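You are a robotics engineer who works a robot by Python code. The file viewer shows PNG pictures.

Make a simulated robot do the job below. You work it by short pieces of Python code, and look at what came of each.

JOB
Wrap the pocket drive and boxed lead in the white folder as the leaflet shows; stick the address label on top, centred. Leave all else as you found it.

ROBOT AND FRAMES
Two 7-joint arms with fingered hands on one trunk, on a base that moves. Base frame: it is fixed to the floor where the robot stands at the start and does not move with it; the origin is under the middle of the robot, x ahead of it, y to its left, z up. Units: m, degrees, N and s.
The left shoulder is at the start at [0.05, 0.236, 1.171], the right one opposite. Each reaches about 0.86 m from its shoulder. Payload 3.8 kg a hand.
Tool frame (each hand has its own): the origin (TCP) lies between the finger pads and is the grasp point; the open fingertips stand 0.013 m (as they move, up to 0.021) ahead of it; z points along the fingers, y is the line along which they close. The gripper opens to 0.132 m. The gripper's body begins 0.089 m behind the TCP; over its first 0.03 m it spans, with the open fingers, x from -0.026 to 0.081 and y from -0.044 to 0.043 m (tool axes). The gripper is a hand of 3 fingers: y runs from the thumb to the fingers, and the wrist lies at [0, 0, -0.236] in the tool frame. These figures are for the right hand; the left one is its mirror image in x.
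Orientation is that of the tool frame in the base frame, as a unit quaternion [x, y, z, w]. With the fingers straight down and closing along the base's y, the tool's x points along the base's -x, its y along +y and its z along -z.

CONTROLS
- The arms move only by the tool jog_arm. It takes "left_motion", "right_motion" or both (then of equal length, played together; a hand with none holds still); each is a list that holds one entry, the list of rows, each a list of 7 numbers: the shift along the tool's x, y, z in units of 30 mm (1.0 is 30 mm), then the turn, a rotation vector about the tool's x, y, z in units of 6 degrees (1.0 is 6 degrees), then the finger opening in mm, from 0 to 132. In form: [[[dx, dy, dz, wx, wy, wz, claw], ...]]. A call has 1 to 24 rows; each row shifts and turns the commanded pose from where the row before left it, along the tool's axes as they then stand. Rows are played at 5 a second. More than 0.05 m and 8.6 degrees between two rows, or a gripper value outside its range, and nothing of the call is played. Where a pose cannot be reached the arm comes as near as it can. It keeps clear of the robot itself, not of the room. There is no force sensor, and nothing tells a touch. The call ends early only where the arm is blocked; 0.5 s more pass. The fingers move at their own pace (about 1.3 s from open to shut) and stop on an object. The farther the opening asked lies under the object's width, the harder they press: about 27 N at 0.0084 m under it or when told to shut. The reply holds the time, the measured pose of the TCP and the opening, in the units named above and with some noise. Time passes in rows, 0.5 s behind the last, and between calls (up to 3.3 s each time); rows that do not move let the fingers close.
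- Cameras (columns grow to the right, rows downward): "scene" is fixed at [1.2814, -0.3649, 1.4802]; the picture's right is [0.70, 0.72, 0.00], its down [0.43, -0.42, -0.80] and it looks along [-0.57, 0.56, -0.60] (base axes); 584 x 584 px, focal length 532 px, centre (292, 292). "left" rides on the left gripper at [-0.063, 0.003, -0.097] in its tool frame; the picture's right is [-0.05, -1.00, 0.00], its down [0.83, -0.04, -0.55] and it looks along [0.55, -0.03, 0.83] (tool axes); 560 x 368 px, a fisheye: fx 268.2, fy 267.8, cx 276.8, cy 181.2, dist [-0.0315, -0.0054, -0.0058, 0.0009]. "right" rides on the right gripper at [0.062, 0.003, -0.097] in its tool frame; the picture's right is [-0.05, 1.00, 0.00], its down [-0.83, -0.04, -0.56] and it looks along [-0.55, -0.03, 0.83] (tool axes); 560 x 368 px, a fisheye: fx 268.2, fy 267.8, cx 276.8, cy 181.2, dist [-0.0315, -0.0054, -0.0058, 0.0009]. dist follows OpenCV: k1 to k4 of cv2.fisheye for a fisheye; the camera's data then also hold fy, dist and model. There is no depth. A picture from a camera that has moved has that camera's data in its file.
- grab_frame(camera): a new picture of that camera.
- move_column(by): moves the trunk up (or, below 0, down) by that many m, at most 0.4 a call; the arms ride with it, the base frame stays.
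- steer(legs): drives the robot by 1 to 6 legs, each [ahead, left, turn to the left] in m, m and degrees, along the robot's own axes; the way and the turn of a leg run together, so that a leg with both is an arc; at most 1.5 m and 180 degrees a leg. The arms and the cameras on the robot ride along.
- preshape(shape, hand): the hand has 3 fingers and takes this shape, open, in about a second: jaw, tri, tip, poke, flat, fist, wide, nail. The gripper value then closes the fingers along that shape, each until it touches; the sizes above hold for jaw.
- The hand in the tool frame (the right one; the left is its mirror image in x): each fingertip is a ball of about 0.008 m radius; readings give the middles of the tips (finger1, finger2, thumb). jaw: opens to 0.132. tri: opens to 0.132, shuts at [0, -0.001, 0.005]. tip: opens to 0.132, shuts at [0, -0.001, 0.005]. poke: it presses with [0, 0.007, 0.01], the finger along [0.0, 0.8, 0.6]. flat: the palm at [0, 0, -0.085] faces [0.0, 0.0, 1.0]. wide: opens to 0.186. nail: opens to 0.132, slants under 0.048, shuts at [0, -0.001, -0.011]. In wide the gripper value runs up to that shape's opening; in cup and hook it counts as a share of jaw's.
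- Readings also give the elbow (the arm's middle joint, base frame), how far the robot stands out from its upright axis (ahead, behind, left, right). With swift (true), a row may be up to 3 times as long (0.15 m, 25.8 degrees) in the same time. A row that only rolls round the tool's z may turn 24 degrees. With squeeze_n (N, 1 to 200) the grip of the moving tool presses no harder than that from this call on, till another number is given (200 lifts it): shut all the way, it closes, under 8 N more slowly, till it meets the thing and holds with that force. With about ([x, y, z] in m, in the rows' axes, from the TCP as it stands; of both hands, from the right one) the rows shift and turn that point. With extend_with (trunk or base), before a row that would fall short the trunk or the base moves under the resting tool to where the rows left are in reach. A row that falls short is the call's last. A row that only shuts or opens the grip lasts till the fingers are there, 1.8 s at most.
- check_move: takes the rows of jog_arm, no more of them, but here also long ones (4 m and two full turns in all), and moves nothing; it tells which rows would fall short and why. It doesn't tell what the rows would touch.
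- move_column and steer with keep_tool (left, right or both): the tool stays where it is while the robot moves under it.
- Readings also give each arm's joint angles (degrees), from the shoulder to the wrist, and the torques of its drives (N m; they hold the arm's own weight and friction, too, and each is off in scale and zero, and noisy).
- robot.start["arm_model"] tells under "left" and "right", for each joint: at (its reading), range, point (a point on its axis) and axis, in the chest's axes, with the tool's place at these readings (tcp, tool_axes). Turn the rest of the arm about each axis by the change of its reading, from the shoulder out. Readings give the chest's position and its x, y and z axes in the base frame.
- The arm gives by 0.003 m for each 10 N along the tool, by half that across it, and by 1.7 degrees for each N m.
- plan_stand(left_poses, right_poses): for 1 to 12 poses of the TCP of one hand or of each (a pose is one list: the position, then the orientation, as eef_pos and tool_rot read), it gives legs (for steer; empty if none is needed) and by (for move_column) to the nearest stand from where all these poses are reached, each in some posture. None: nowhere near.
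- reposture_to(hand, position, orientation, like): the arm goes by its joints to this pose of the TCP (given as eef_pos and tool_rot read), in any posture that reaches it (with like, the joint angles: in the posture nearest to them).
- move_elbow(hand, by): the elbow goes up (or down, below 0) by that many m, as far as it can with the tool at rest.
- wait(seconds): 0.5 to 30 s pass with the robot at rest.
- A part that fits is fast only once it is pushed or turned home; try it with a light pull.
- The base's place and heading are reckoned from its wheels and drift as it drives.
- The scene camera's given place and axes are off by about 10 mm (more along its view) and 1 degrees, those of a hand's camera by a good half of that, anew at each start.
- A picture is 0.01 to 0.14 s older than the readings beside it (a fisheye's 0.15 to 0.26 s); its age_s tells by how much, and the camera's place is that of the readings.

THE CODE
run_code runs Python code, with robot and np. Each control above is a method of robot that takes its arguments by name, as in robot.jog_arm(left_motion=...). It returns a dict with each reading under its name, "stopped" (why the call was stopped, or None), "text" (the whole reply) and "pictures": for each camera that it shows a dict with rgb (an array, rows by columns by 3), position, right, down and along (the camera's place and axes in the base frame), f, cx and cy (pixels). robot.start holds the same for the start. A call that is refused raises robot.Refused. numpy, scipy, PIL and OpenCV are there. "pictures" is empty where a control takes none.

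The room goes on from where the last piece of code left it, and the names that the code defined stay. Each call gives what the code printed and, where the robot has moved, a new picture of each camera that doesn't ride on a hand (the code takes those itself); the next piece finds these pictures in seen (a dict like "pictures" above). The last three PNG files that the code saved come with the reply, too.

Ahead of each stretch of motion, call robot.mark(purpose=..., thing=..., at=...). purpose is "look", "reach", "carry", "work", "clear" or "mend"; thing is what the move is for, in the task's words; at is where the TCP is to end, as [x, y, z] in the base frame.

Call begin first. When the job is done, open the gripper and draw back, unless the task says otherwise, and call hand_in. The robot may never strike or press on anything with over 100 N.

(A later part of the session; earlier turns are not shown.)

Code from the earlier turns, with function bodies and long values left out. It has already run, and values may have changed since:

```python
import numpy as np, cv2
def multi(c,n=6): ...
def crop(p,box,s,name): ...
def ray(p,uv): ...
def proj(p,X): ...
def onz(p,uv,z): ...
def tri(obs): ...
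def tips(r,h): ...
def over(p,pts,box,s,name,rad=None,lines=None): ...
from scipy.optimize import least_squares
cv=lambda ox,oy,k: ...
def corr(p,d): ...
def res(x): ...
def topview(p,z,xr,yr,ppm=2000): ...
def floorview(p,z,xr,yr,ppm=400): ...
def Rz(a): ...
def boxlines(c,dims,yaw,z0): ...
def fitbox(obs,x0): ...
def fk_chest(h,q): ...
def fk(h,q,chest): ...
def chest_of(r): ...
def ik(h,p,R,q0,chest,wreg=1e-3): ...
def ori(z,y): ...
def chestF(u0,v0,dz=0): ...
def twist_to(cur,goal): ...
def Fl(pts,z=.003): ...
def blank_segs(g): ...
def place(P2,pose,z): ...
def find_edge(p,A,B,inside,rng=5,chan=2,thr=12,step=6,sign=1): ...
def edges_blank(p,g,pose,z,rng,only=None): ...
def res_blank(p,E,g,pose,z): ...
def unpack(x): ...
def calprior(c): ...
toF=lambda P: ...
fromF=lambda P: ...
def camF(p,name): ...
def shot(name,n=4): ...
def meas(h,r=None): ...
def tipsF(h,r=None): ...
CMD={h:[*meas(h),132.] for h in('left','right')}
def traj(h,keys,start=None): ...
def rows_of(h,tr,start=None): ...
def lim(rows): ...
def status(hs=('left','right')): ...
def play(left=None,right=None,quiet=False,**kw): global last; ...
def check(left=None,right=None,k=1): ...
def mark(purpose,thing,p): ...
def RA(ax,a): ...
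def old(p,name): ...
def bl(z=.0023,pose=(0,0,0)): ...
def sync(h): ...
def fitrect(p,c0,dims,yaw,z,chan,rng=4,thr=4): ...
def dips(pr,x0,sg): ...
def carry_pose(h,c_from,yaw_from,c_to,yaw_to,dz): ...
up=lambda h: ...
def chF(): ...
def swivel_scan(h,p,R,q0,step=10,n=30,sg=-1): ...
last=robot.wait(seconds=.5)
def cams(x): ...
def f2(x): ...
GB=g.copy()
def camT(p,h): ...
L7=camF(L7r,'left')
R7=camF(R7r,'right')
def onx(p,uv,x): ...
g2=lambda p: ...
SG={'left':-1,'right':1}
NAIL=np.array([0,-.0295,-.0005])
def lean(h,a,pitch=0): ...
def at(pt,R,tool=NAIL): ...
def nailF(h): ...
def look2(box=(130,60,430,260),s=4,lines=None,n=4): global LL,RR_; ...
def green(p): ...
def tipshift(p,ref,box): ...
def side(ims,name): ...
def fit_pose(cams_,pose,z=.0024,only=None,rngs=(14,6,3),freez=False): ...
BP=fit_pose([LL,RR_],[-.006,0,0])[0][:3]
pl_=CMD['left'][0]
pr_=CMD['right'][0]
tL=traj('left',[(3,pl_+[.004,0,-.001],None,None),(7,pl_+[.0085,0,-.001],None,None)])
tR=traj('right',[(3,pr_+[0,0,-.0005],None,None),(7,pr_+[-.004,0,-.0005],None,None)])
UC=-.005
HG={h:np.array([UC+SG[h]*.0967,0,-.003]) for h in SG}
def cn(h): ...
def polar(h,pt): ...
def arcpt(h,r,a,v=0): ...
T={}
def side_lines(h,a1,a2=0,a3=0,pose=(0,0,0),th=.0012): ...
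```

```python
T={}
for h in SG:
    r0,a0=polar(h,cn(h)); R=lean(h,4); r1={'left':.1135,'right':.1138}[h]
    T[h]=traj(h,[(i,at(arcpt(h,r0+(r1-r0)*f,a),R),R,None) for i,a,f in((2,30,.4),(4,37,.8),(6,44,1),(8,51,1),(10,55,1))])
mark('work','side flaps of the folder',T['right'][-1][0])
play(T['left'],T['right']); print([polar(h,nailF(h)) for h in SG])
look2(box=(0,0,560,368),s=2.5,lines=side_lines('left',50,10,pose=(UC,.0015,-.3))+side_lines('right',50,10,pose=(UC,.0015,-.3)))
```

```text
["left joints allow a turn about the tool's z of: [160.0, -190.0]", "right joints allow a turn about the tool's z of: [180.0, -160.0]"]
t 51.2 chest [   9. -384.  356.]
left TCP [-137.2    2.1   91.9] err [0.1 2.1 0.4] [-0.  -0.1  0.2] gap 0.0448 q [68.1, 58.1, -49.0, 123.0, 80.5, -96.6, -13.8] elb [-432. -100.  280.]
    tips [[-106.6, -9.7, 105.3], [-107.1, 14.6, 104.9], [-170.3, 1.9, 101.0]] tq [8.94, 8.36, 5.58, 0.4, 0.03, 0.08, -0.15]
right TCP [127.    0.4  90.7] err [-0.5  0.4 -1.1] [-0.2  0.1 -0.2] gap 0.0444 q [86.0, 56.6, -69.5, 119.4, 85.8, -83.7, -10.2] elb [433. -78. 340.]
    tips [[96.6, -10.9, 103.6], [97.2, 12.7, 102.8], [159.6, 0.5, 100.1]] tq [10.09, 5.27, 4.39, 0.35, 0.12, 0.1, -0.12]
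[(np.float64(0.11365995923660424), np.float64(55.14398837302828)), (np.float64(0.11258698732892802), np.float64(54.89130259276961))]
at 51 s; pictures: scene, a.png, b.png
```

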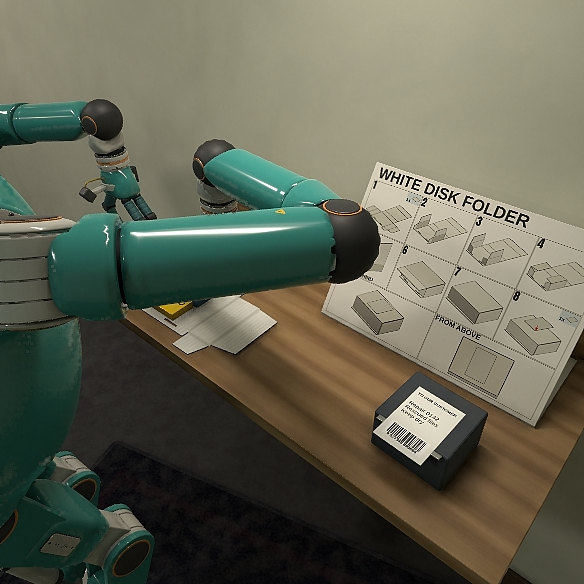

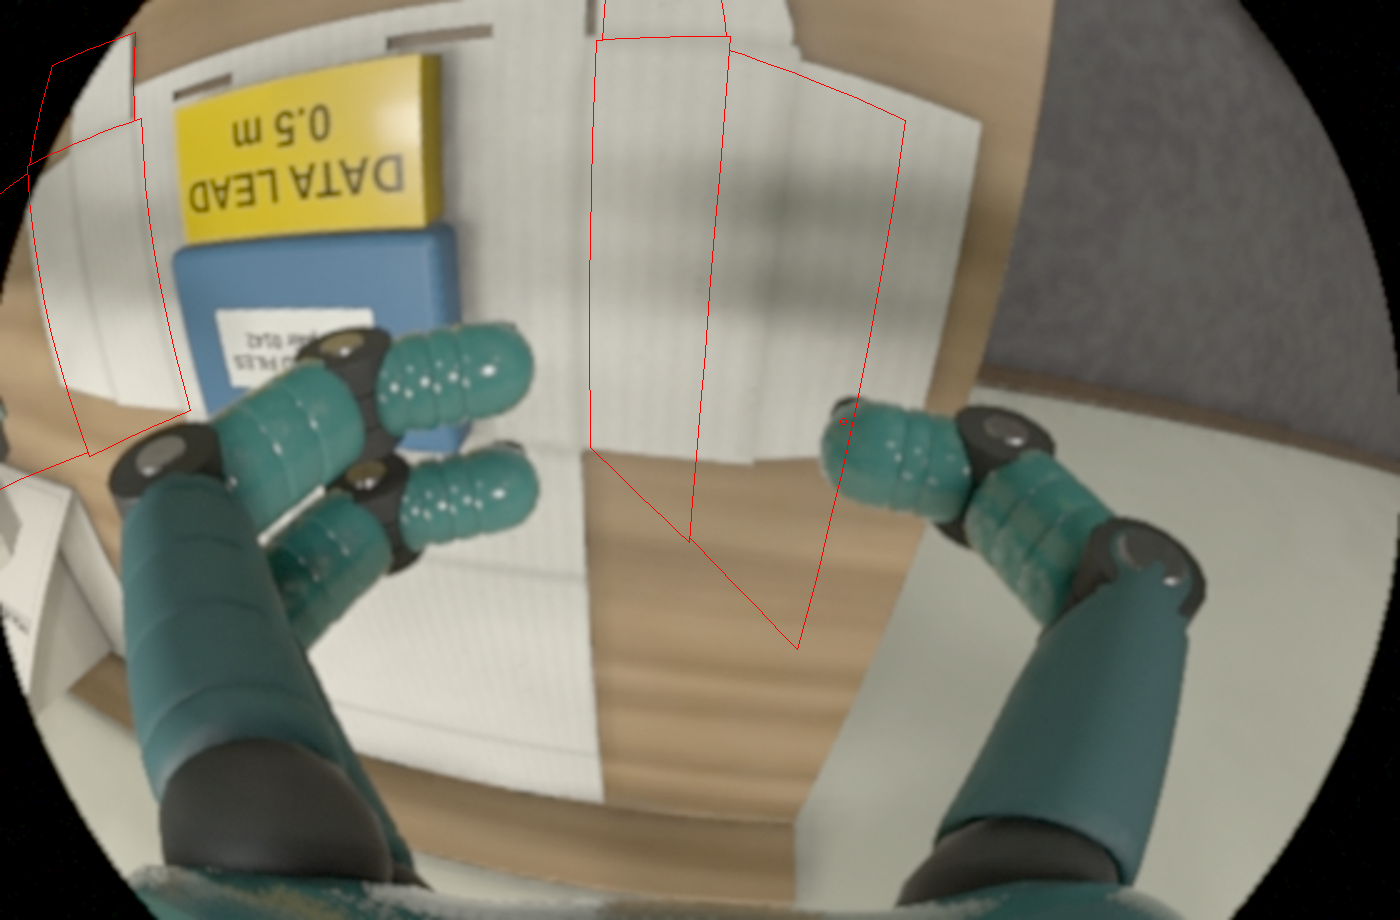

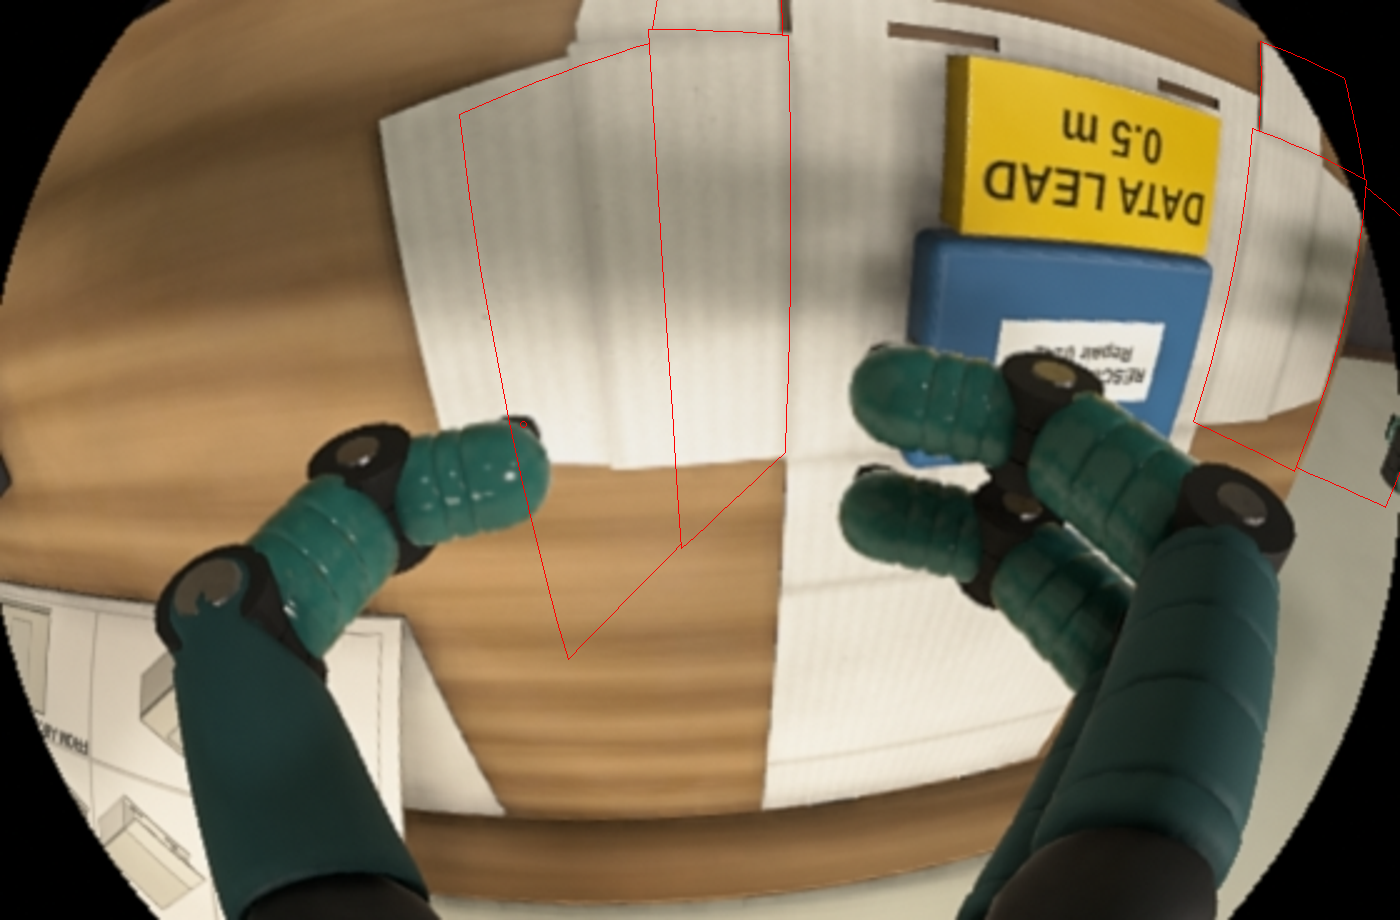

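```python
KEYS=['u','v','yaw','Lw','Lt','Le','Rw','Rt','Re','back','lid','flap']
W0=.0012
def model(m):
    """dict of polygons (mid-plane) in F"""
    out={}; pose=(m['u'],m['v'],m['yaw'])
    for h,k in(('left','L'),('right','R')):
        w,t,e=side_lines(h,m[k+'w'],m[k+'t'],m[k+'e'],pose,W0); out[k+'w']=w[:4]; out[k+'t']=t; out[k+'e']=e
    Q=Rz(m['yaw']); T=lambda l:np.array(l)@Q.T+[m['u'],m['v'],0]; U=np.array([.0969,0,0])
    out['base']=T([[-.0965,-.0815,W0],[.0965,-.0815,W0],[.0965,.071,W0],[-.0965,.071,W0]])
    P=np.array([0,.071,W0]); a=0
    for k,l in(('back',.0624),('lid',.1418),('flap',.0602)):
        a+=np.radians(m[k]); N=P+l*np.array([0,np.cos(a),np.sin(a)]); out[k]=T([P-U,P+U,N+U,N-U]); P=N
    return out
def mlines(m,keys=None): return [np.vstack([p,p[:1]]) for k,p in model(m).items() if keys is None or k in keys]
FREE={'Lw':[1],'Rw':[1],'Lt':[0,1,2],'Rt':[0,1,2],'Le':[1,2],'Re':[1,2],'base':[0],'back':[1,3],'lid':[1,3],'flap':[1,3]}
def seg(M,k,i,p,off=.0012):
    P=M[k]; n=np.cross(P[1]-P[0],P[2]-P[1]); n/=np.linalg.norm(n); c=P.mean(0)
    if n@(p['position']-c)<0: n=-n
    A,B=P[i]+n*off,P[(i+1)%4]+n*off; d=(B-A)/np.linalg.norm(B-A); ins=c+n*off-A; ins-=d*(ins@d)
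    return A,B,ins/np.linalg.norm(ins)
def fit_model(cs,m,free,use=None,rngs=(12,6,3),pts=(),percam=True,thr=12):
    m=dict(m); use=use or FREE; nc=len(cs)
    sc=np.array([.001 if k in'uv' else .3 for k in free]+[.001]*(3*nc)); x=np.r_[[m[k] for k in free],np.zeros(3*nc)]; x00=x.copy()
    def un(x):
        mm=dict(m); mm.update(zip(free,x)); e=x[len(free):].reshape(nc,3)
        return mm,[dict(p,position=p['position']+d) for p,d in zip(cs,e)]
    for rng in rngs:
        mm,cc=un(x); M=model(mm)
        Es=[[(k,i,find_edge(p,*seg(M,k,i,p),rng,thr=thr)) for k in use for i in use[k]] if rng else [] for p in cc]
        def ff(x):
            mm,cc=un(x); M=model(mm); o=[]
            for p,E in zip(cc,Es):
                for k,i,e in E:
                    if e:
                        A,B,_=seg(M,k,i,p); fs=np.array([q[0] for q in e])[:,None]
                        o.append(np.sum((proj(p,A+(B-A)*fs)-np.array([q[1] for q in e]))*np.array([q[2] for q in e]),1))
            for ci,k,i,uv in pts: o.append(2*(proj(cc[ci],M[k][i])[0]-uv))
            o.append(x[len(free):]/(.0005 if percam else 1e-5)); o.append((x-x00)[:len(free)]/sc[:len(free)]/100)
            return np.concatenate(o)
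        so=least_squares(ff,x,loss='soft_l1',f_scale=.7,x_scale=sc,max_nfev=30); x=so.x
    mm,_=un(x); print({k:round(float(mm[k])*(1000 if k in'uv' else 1),1) for k in free},'n',len(so.fun),'res',round(float(np.median(np.abs(so.fun))),2),np.round(x[len(free):]*1000,1))
    return mm
m=dict.fromkeys(KEYS,0.); m.update(u=-.005,v=.0015,yaw=-.3,Lt=3,Rt=3)
SS=shot('scene')
m=fit_model([LL,RR_,SS],m,['u','v','yaw','Lw','Lt','Rw','Rt'])
over(g2(LL),None,(0,0,560,368),2.5,'a.png',lines=mlines(m)); over(RR_,None,(0,0,560,368),2.5,'b.png',lines=mlines(m)); over(SS,None,(120,280,300,370),8,'c.png')
```

```text
{'u': -2.0, 'v': 0.8, 'yaw': -0.3, 'Lw': 0.8, 'Lt': -1.3, 'Rw': 0.2, 'Rt': 2.5} n 273 res 0.08 [-0.3 -0.  -0.8  3.2 -0.6 -2.  -0.1  0.8  0.8]
at 51 s; pictures: a.png, b.png, c.png
```

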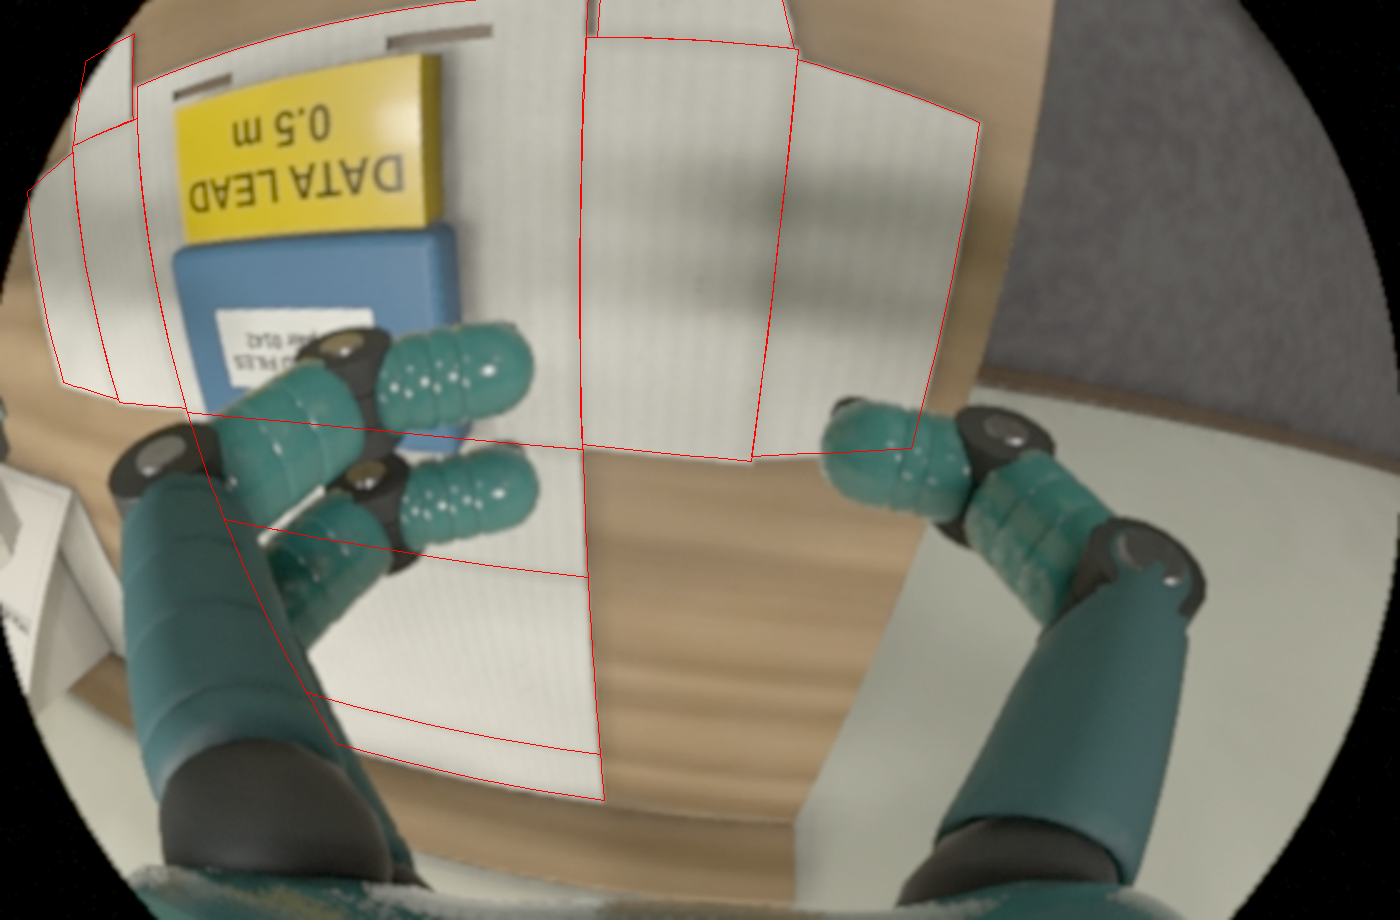

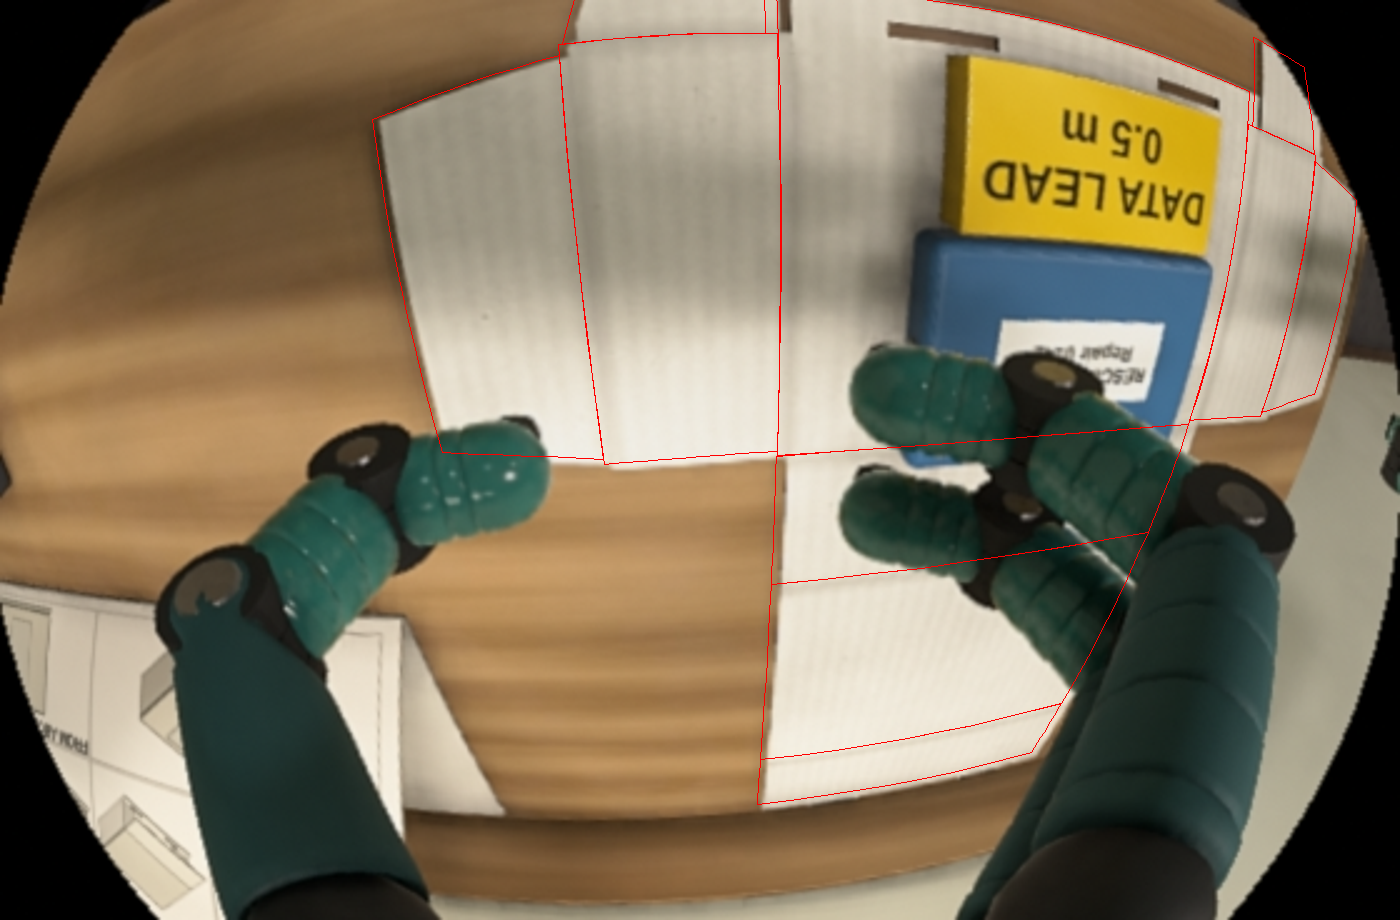

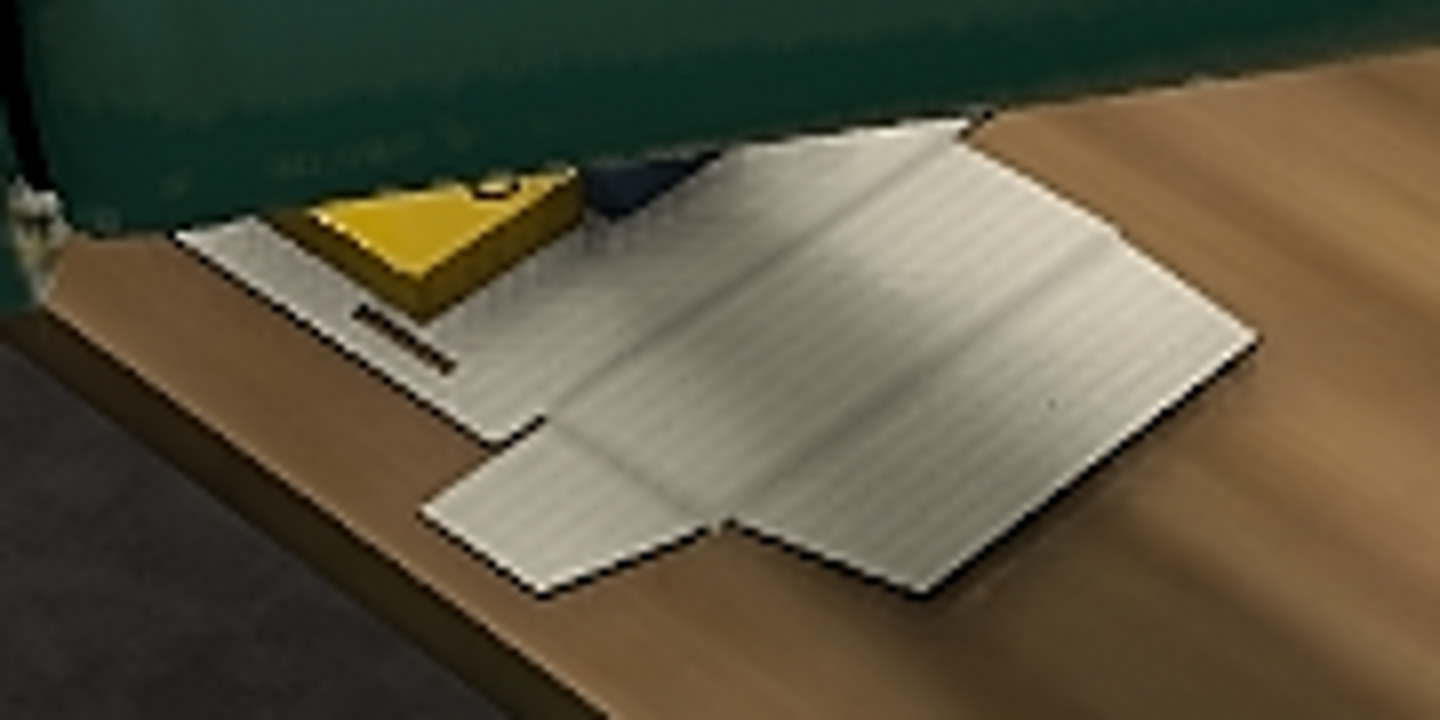

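```python
T={}; WN={'left':-.0066,'right':-.0056}; UC=-.004
for h in SG:
    R=lean(h,4); s_=SG[h]
    T[h]=traj(h,[(6,at([UC+s_*.215,0,.02],R),R,None),(10,at([UC+s_*.2165,0,WN[h]],R),R,None),(11,None,None,None),(15,at([UC+s_*.209,0,WN[h]],R),R,None)])
mark('mend','side flaps of the folder',T['right'][-1][0])
play(T['left'],T['right']); print(nailF('left'),nailF('right'))
look2(box=(100,0,460,300),s=3.5,lines=mlines(m))
side([over(g2(LL),None,(290,130,400,230),7,None),over(g2(RR_),None,(150,130,260,230),7,None)],'c.png')
print('L thumb',tipshift(LL,L7,(322,150,365,210)),'R thumb',tipshift(RR_,R7,(180,158,228,220)))
```

```text
["left joints allow a turn about the tool's z of: [150.0, -210.0]", "right joints allow a turn about the tool's z of: [210.0, -160.0]"]
t 54.7 chest [   9. -385.  358.]
left TCP [-184.1    2.    -3.1] err [-0.5  2.   1.9] [ 0.   0.3 -0. ] gap 0.0477 q [55.7, 61.6, -53.0, 119.1, 69.7, -86.0, -23.7] elb [-460. -141.  246.]
    tips [[-153.3, -9.8, 8.7], [-153.8, 14.4, 9.7], [-218.7, 2.1, 6.6]] tq [6.89, 7.11, 4.33, 2.08, 0.45, 0.93, -0.1]
right TCP [178.3  -0.4  -2.5] err [ 2.8 -0.4  1.5] [-0.3 -0.1 -0.3] gap 0.048 q [74.9, 60.0, -75.1, 116.7, 75.0, -74.8, -17.2] elb [ 460. -111.  301.]
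    tips [[147.8, -11.6, 10.4], [148.5, 12.0, 9.5], [213.9, -0.5, 6.8]] tq [8.83, 3.02, 3.85, 3.28, 0.54, 1.56, -0.09]
[-0.2136  0.0021 -0.0045] [ 0.2078 -0.0006 -0.004 ]
L thumb [1.75 2.85] R thumb [-5.23  2.14]
at 55 s; pictures: scene, a.png, b.png, c.png
```

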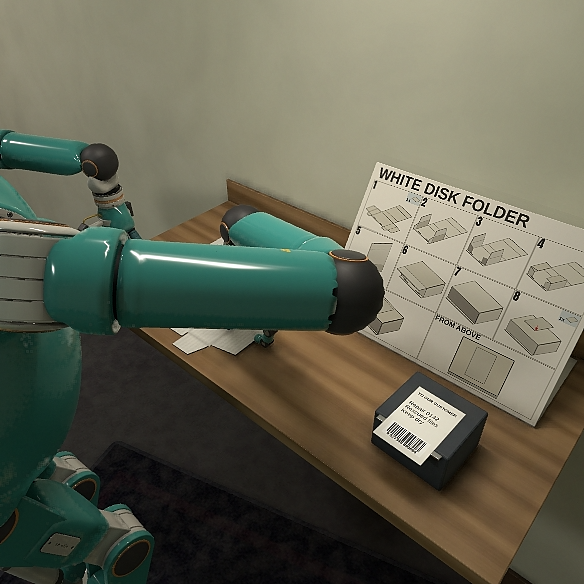

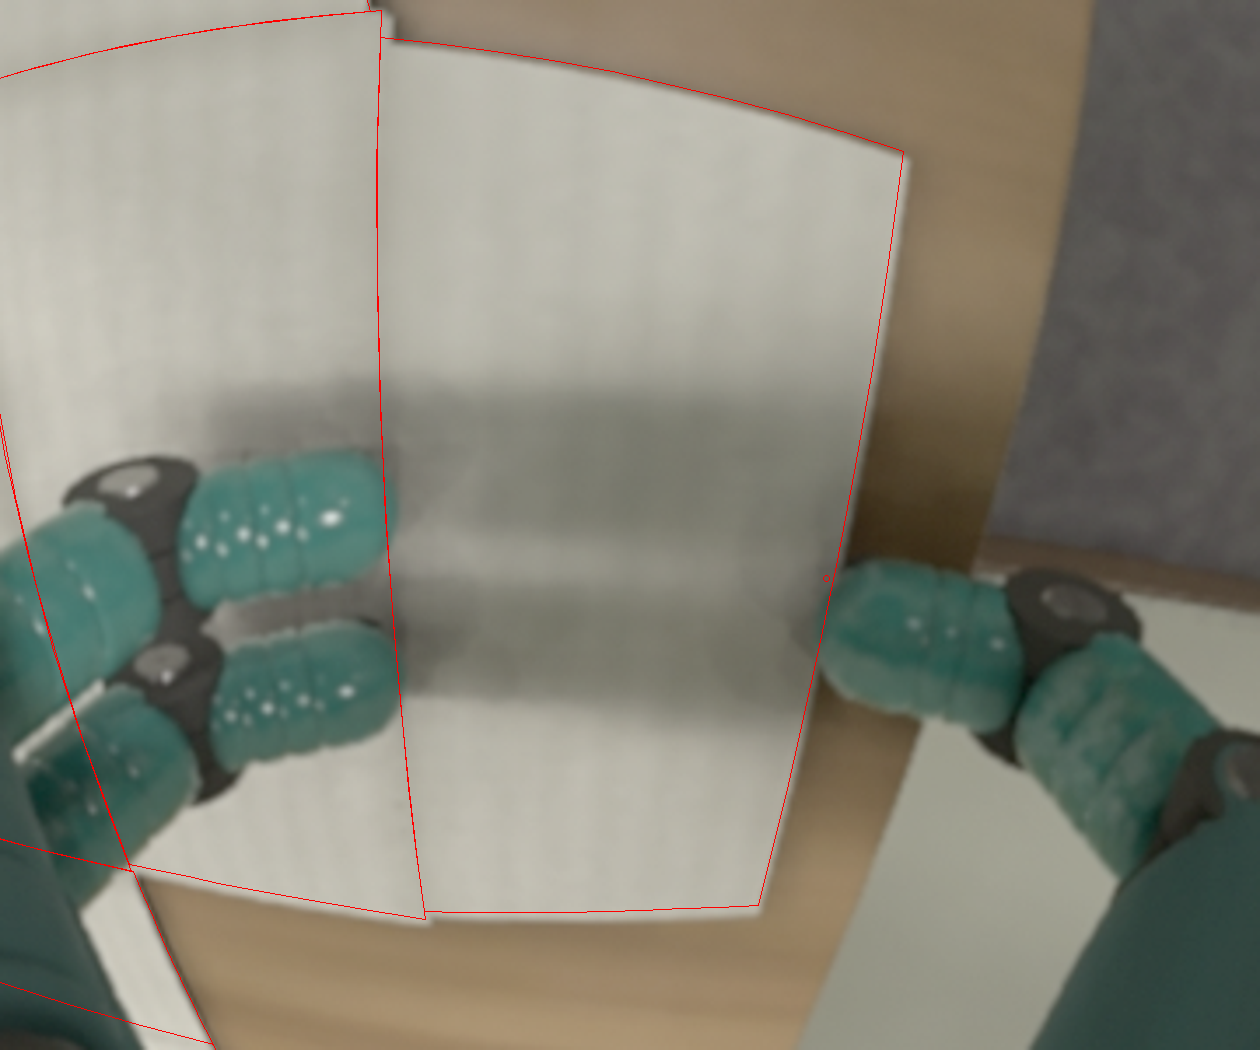

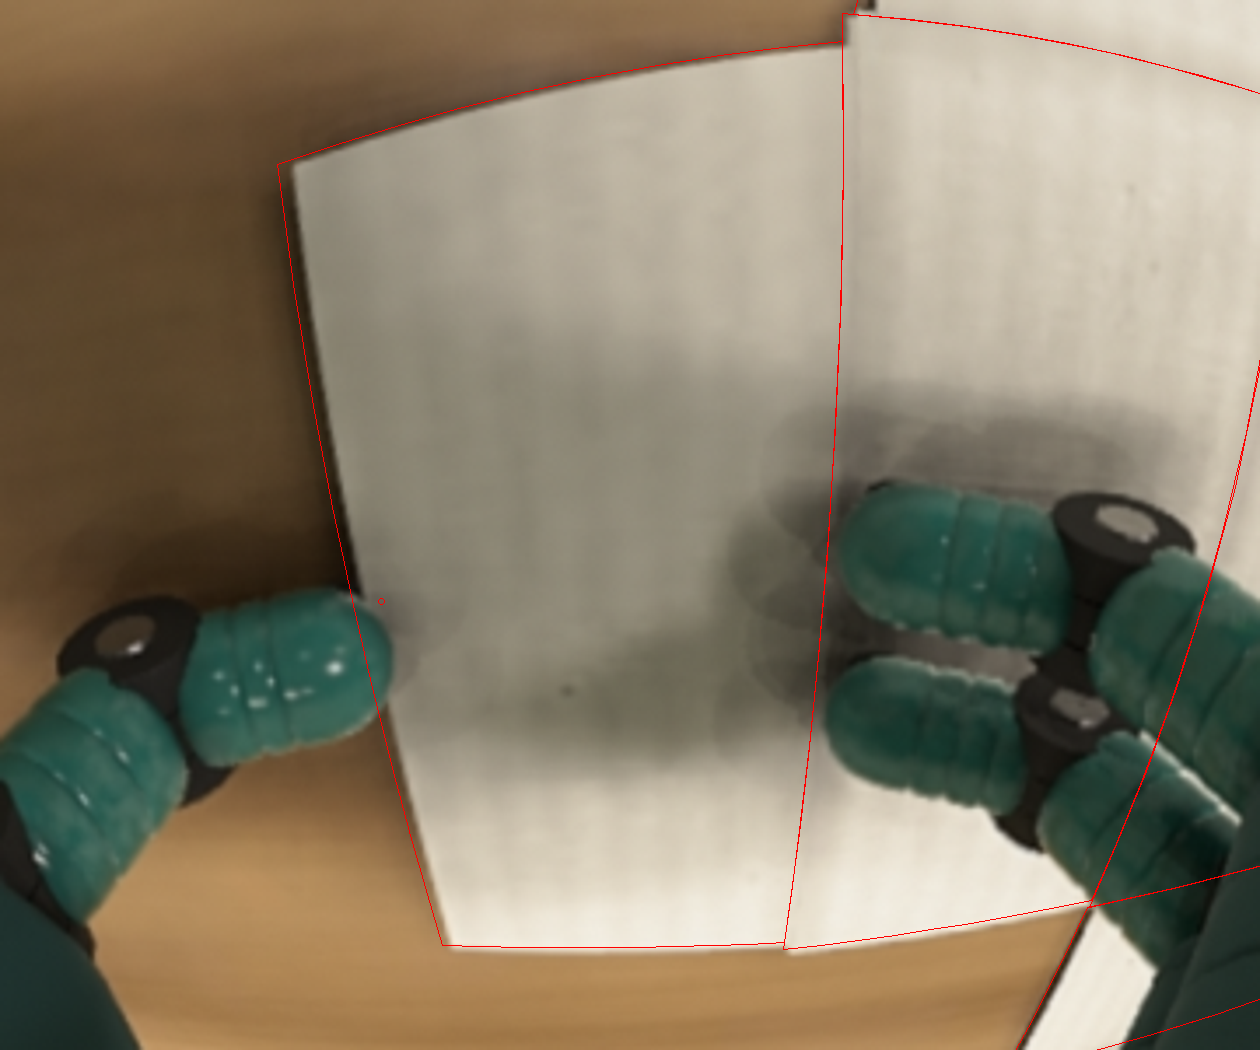

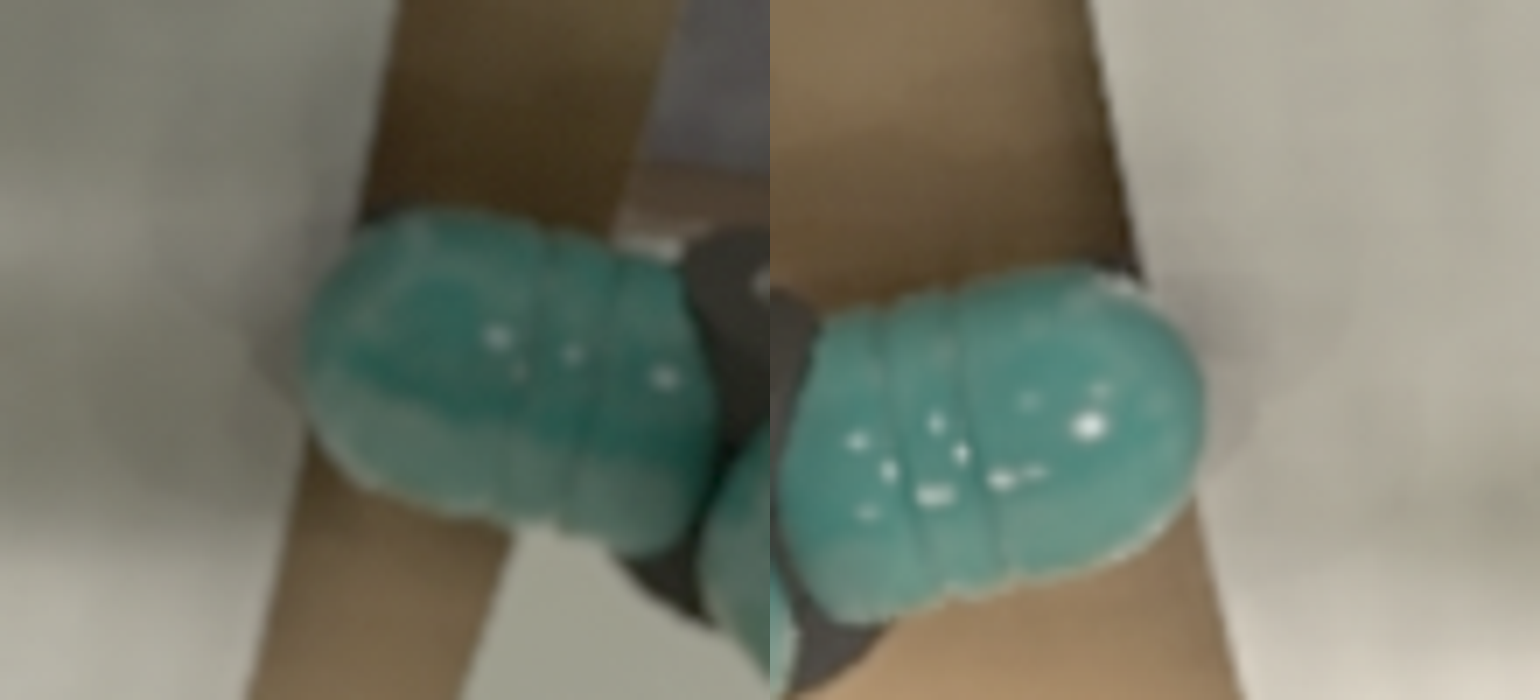

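```python
HT={h:np.array([UC+SG[h]*.1559,0,-.003]) for h in SG}
def arcT(h,r,a): a=np.radians(a); return HT[h]+[SG[h]*r*np.cos(a),0,r*np.sin(a)]
T={}
for h in SG:
    T[h]=traj(h,[(i,at(arcT(h,r,a),lean(h,l)),lean(h,l),None) for i,a,r,l in((2,3,.0528,4),(4,13,.0525,2),(6,24,.0522,-1),(8,35,.052,-4),(10,45,.052,-7),(12,52,.052,-9))])
mark('work','side flaps of the folder',T['right'][-1][0])
play(T['left'],T['right'])
LL=shot('left'); RR_=shot('right'); m.update(Lt=50,Rt=50,Lw=0,Rw=0)
m=fit_model([LL,RR_],m,['u','v','yaw','Lw','Lt','Rw','Rt'])
look2(box=(0,0,560,368),s=2.5,lines=mlines(m))
```

```text
["left joints allow a turn about the tool's z of: [160.0, -190.0]", "right joints allow a turn about the tool's z of: [190.0, -160.0]"]
t 57.7 chest [   9. -385.  357.]
left TCP [-163.1    0.5   35.1] err [-0.3  0.5  2.2] [-0.  -0.1 -0. ] gap 0.0444 q [69.1, 53.9, -60.6, 119.2, 70.7, -100.9, -12.0] elb [-412.  -91.  265.]
    tips [[-130.5, -11.3, 39.9], [-130.8, 12.9, 41.0], [-193.4, 0.3, 51.8]] tq [8.87, 7.55, 5.2, 0.88, -0.09, -0.07, -0.1]
right TCP [154.3   0.9  33.4] err [-0.6  0.9  0.5] [-0.3  0.3 -0.3] gap 0.0442 q [84.4, 50.1, -77.4, 114.8, 76.9, -90.4, -7.9] elb [405. -67. 317.]
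    tips [[121.8, -10.3, 39.3], [122.6, 13.3, 38.6], [184.6, 1.0, 49.3]] tq [10.09, 5.51, 4.29, 1.44, 0.08, 0.04, -0.12]
{'u': -21.5, 'v': 3.6, 'yaw': -1.1, 'Lw': 2.6, 'Lt': 15.0, 'Rw': 0.2, 'Rt': 5.8} n 157 res 0.07 [-0.3  0.4 -0.   0.3 -0.4 -1.6]
at 58 s; pictures: scene, a.png, b.png
```

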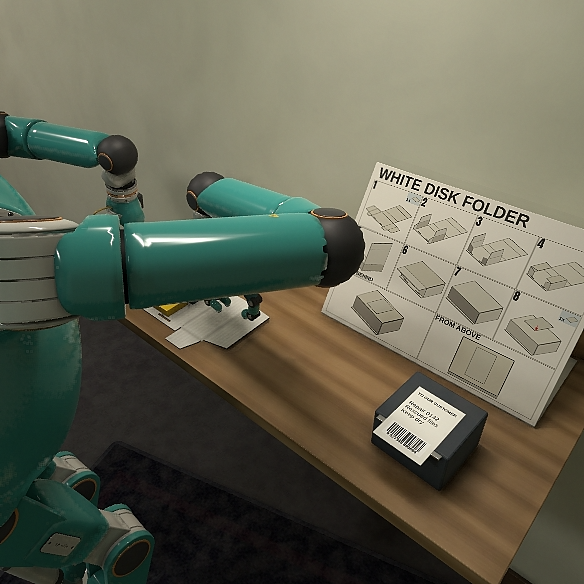

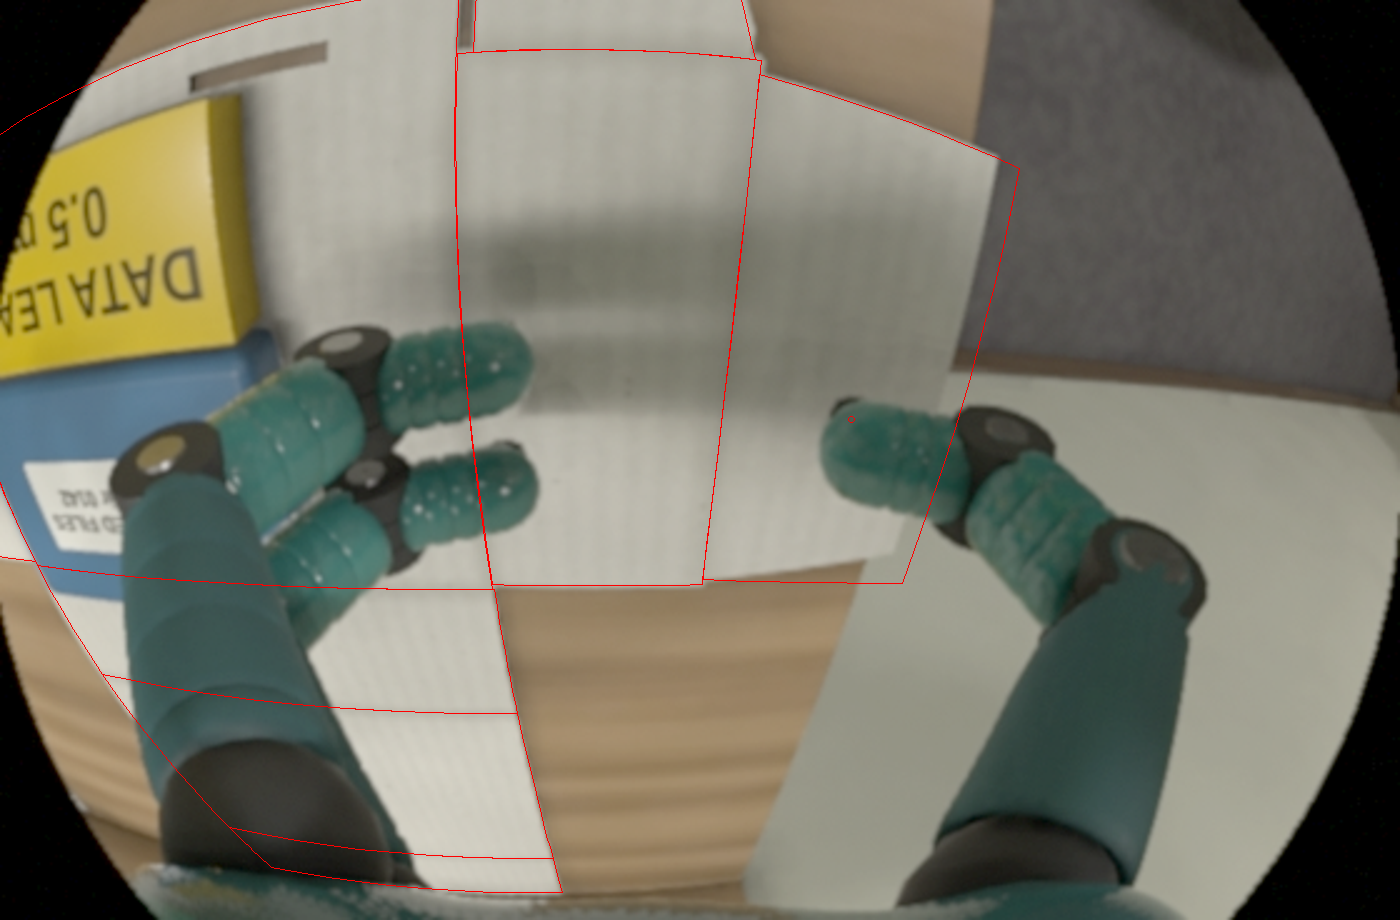

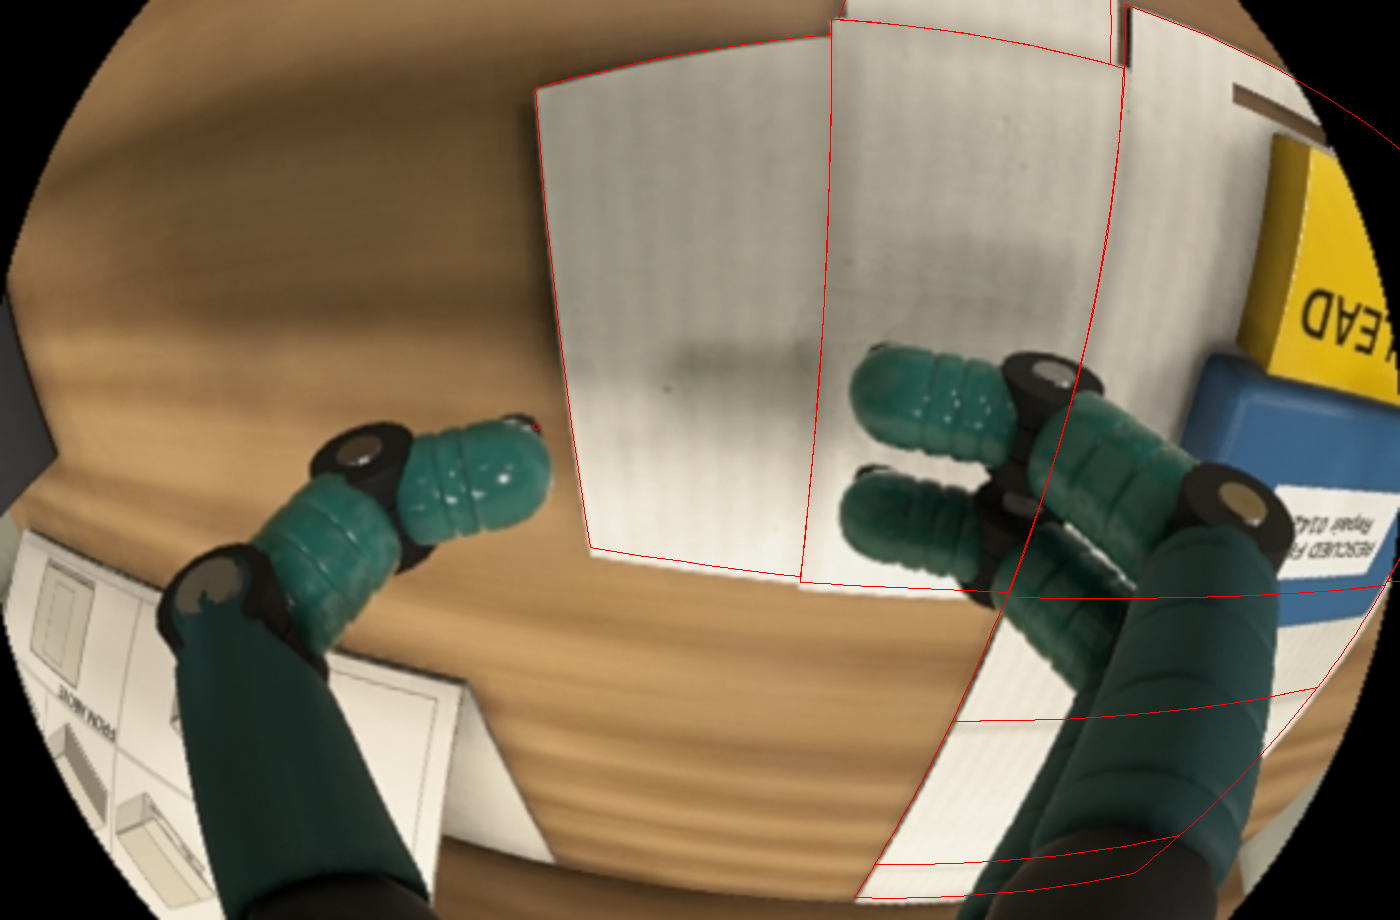

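```python
m.update(Lt=0,Lw=0,Rt=5,Rw=0)
SS=shot('scene')
m=fit_model([LL,RR_,SS],m,['u','v','yaw','Lw','Lt','Rw','Rt'])
print('desk edge',[onz(LL,cv(0,0,2.5)(*uv),0) for uv in((992,5),(977,130),(862,570),(815,700))])
BALL=np.array([0,-.0328,-.012])
def ballc(h): return CMD[h][0]+CMD[h][1]@BALL
def ballm(h): p,R=meas(h); return p+R@BALL
VV=.028
RLl=lean('left',16); RRl=lean('right',4)
eL=m['u']-.2111+.0005; eR=m['u']+.2108+.0005
wR=WN['right']+.0007+(RRl@(BALL-NAIL))[2]
print(eL,eR,wR)
tL=traj('left',[(7,at([eL-.0152,VV,.022],RLl,BALL),RLl,None),(11,at([eL-.0152,VV,-.0045],RLl,BALL),RLl,None),(17,None,None,None)])
tR=traj('right',[(7,at([eR+.015,VV,.024],RRl,BALL),RRl,None),(11,at([eR+.0145,VV,wR],RRl,BALL),RRl,None),(17,at([eR+.008-.007-.0045,VV,wR],RRl,BALL),RRl,None)])
check(tL,tR)
mark('mend','side flaps of the folder',tR[-1][0])
play(tL,tR); print(ballm('left'),ballm('right'))
LL=shot('left'); RR_=shot('right'); m['u']-=.007
m=fit_model([LL,RR_],m,['u','v','yaw','Lt','Rt'])
look2(box=(100,0,460,300),s=3.5,lines=mlines(m))
side([over(g2(LL),None,(290,130,400,230),7,None),over(g2(RR_),None,(150,130,260,230),7,None)],'c.png')
print('L thumb',tipshift(LL,L7,(322,150,365,210)),'R thumb',tipshift(RR_,R7,(180,158,228,220)))
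```

```text
{'u': -21.5, 'v': 3.1, 'yaw': -1.2, 'Lw': 2.9, 'Lt': 0.3, 'Rw': 0.2, 'Rt': 5.6} n 245 res 0.11 [-0.1  0.1  0.   0.7 -1.1 -1.5 -0.3  0.3  0.9]
desk edge [array([-0.2322, -0.0846,  0.    ]), array([-0.232 , -0.0527,  0.    ]), array([-0.2272,  0.0791,  0.    ]), array([-0.2251,  0.1474,  0.    ])]
-0.23210368833466624 0.18979631166533376 0.006341790214632366
left 17 (np.float64(11.3), np.float64(4.9))
right 17 (np.float64(7.0), np.float64(2.5))
every row is in reach
left fingertips at the last pose, as now bent (base frame): [[0.324, 0.066, 0.814], [0.32, 0.09, 0.815], [0.262, 0.07, 0.799]]
right fingertips at the last pose, as now bent (base frame): [[0.628, 0.104, 0.812], [0.626, 0.128, 0.811], [0.689, 0.123, 0.807]]
["left joints allow a turn about the tool's z of: [130.0, -230.0]", "right joints allow a turn about the tool's z of: [210.0, -150.0]"]
t 61.5 chest [   9. -385.  357.]
left TCP [-213.1   28.5   -6.3] err [-0.6  0.5  0.7] [ 0.   0.2 -0.2] gap 0.0448 q [50.2, 69.0, -48.4, 111.7, 81.1, -71.1, -40.4] elb [-495. -175.  263.]
    tips [[-185.5, 16.6, 11.7], [-186.1, 40.8, 12.5], [-247.6, 28.4, -3.8]] tq [7.38, 13.17, 5.79, 1.26, 0.17, 0.29, -0.13]
right TCP [154.   27.3  -3. ] err [ 1.3 -0.7  0.3] [-0.2 -0.3 -0.3] gap 0.0479 q [76.5, 54.2, -73.9, 109.7, 75.8, -76.7, -19.0] elb [435. -93. 290.]
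    tips [[123.5, 16.1, 9.7], [124.2, 39.7, 8.9], [187.7, 26.4, 6.7]] tq [10.08, 4.48, 4.29, 2.33, 0.19, 0.81, -0.11]
[-0.2479  0.0286 -0.0037] [0.1875 0.0271 0.0069]
{'u': -30.4, 'v': 3.4, 'yaw': -1.2, 'Lt': -1.2, 'Rt': 5.0} n 186 res 0.1 [-0.3  0.8  0.   0.3 -0.8 -1.2]
L thumb [2.01 4.24] R thumb [-0.87  3.09]
at 62 s; pictures: scene, a.png, b.png, c.png
```

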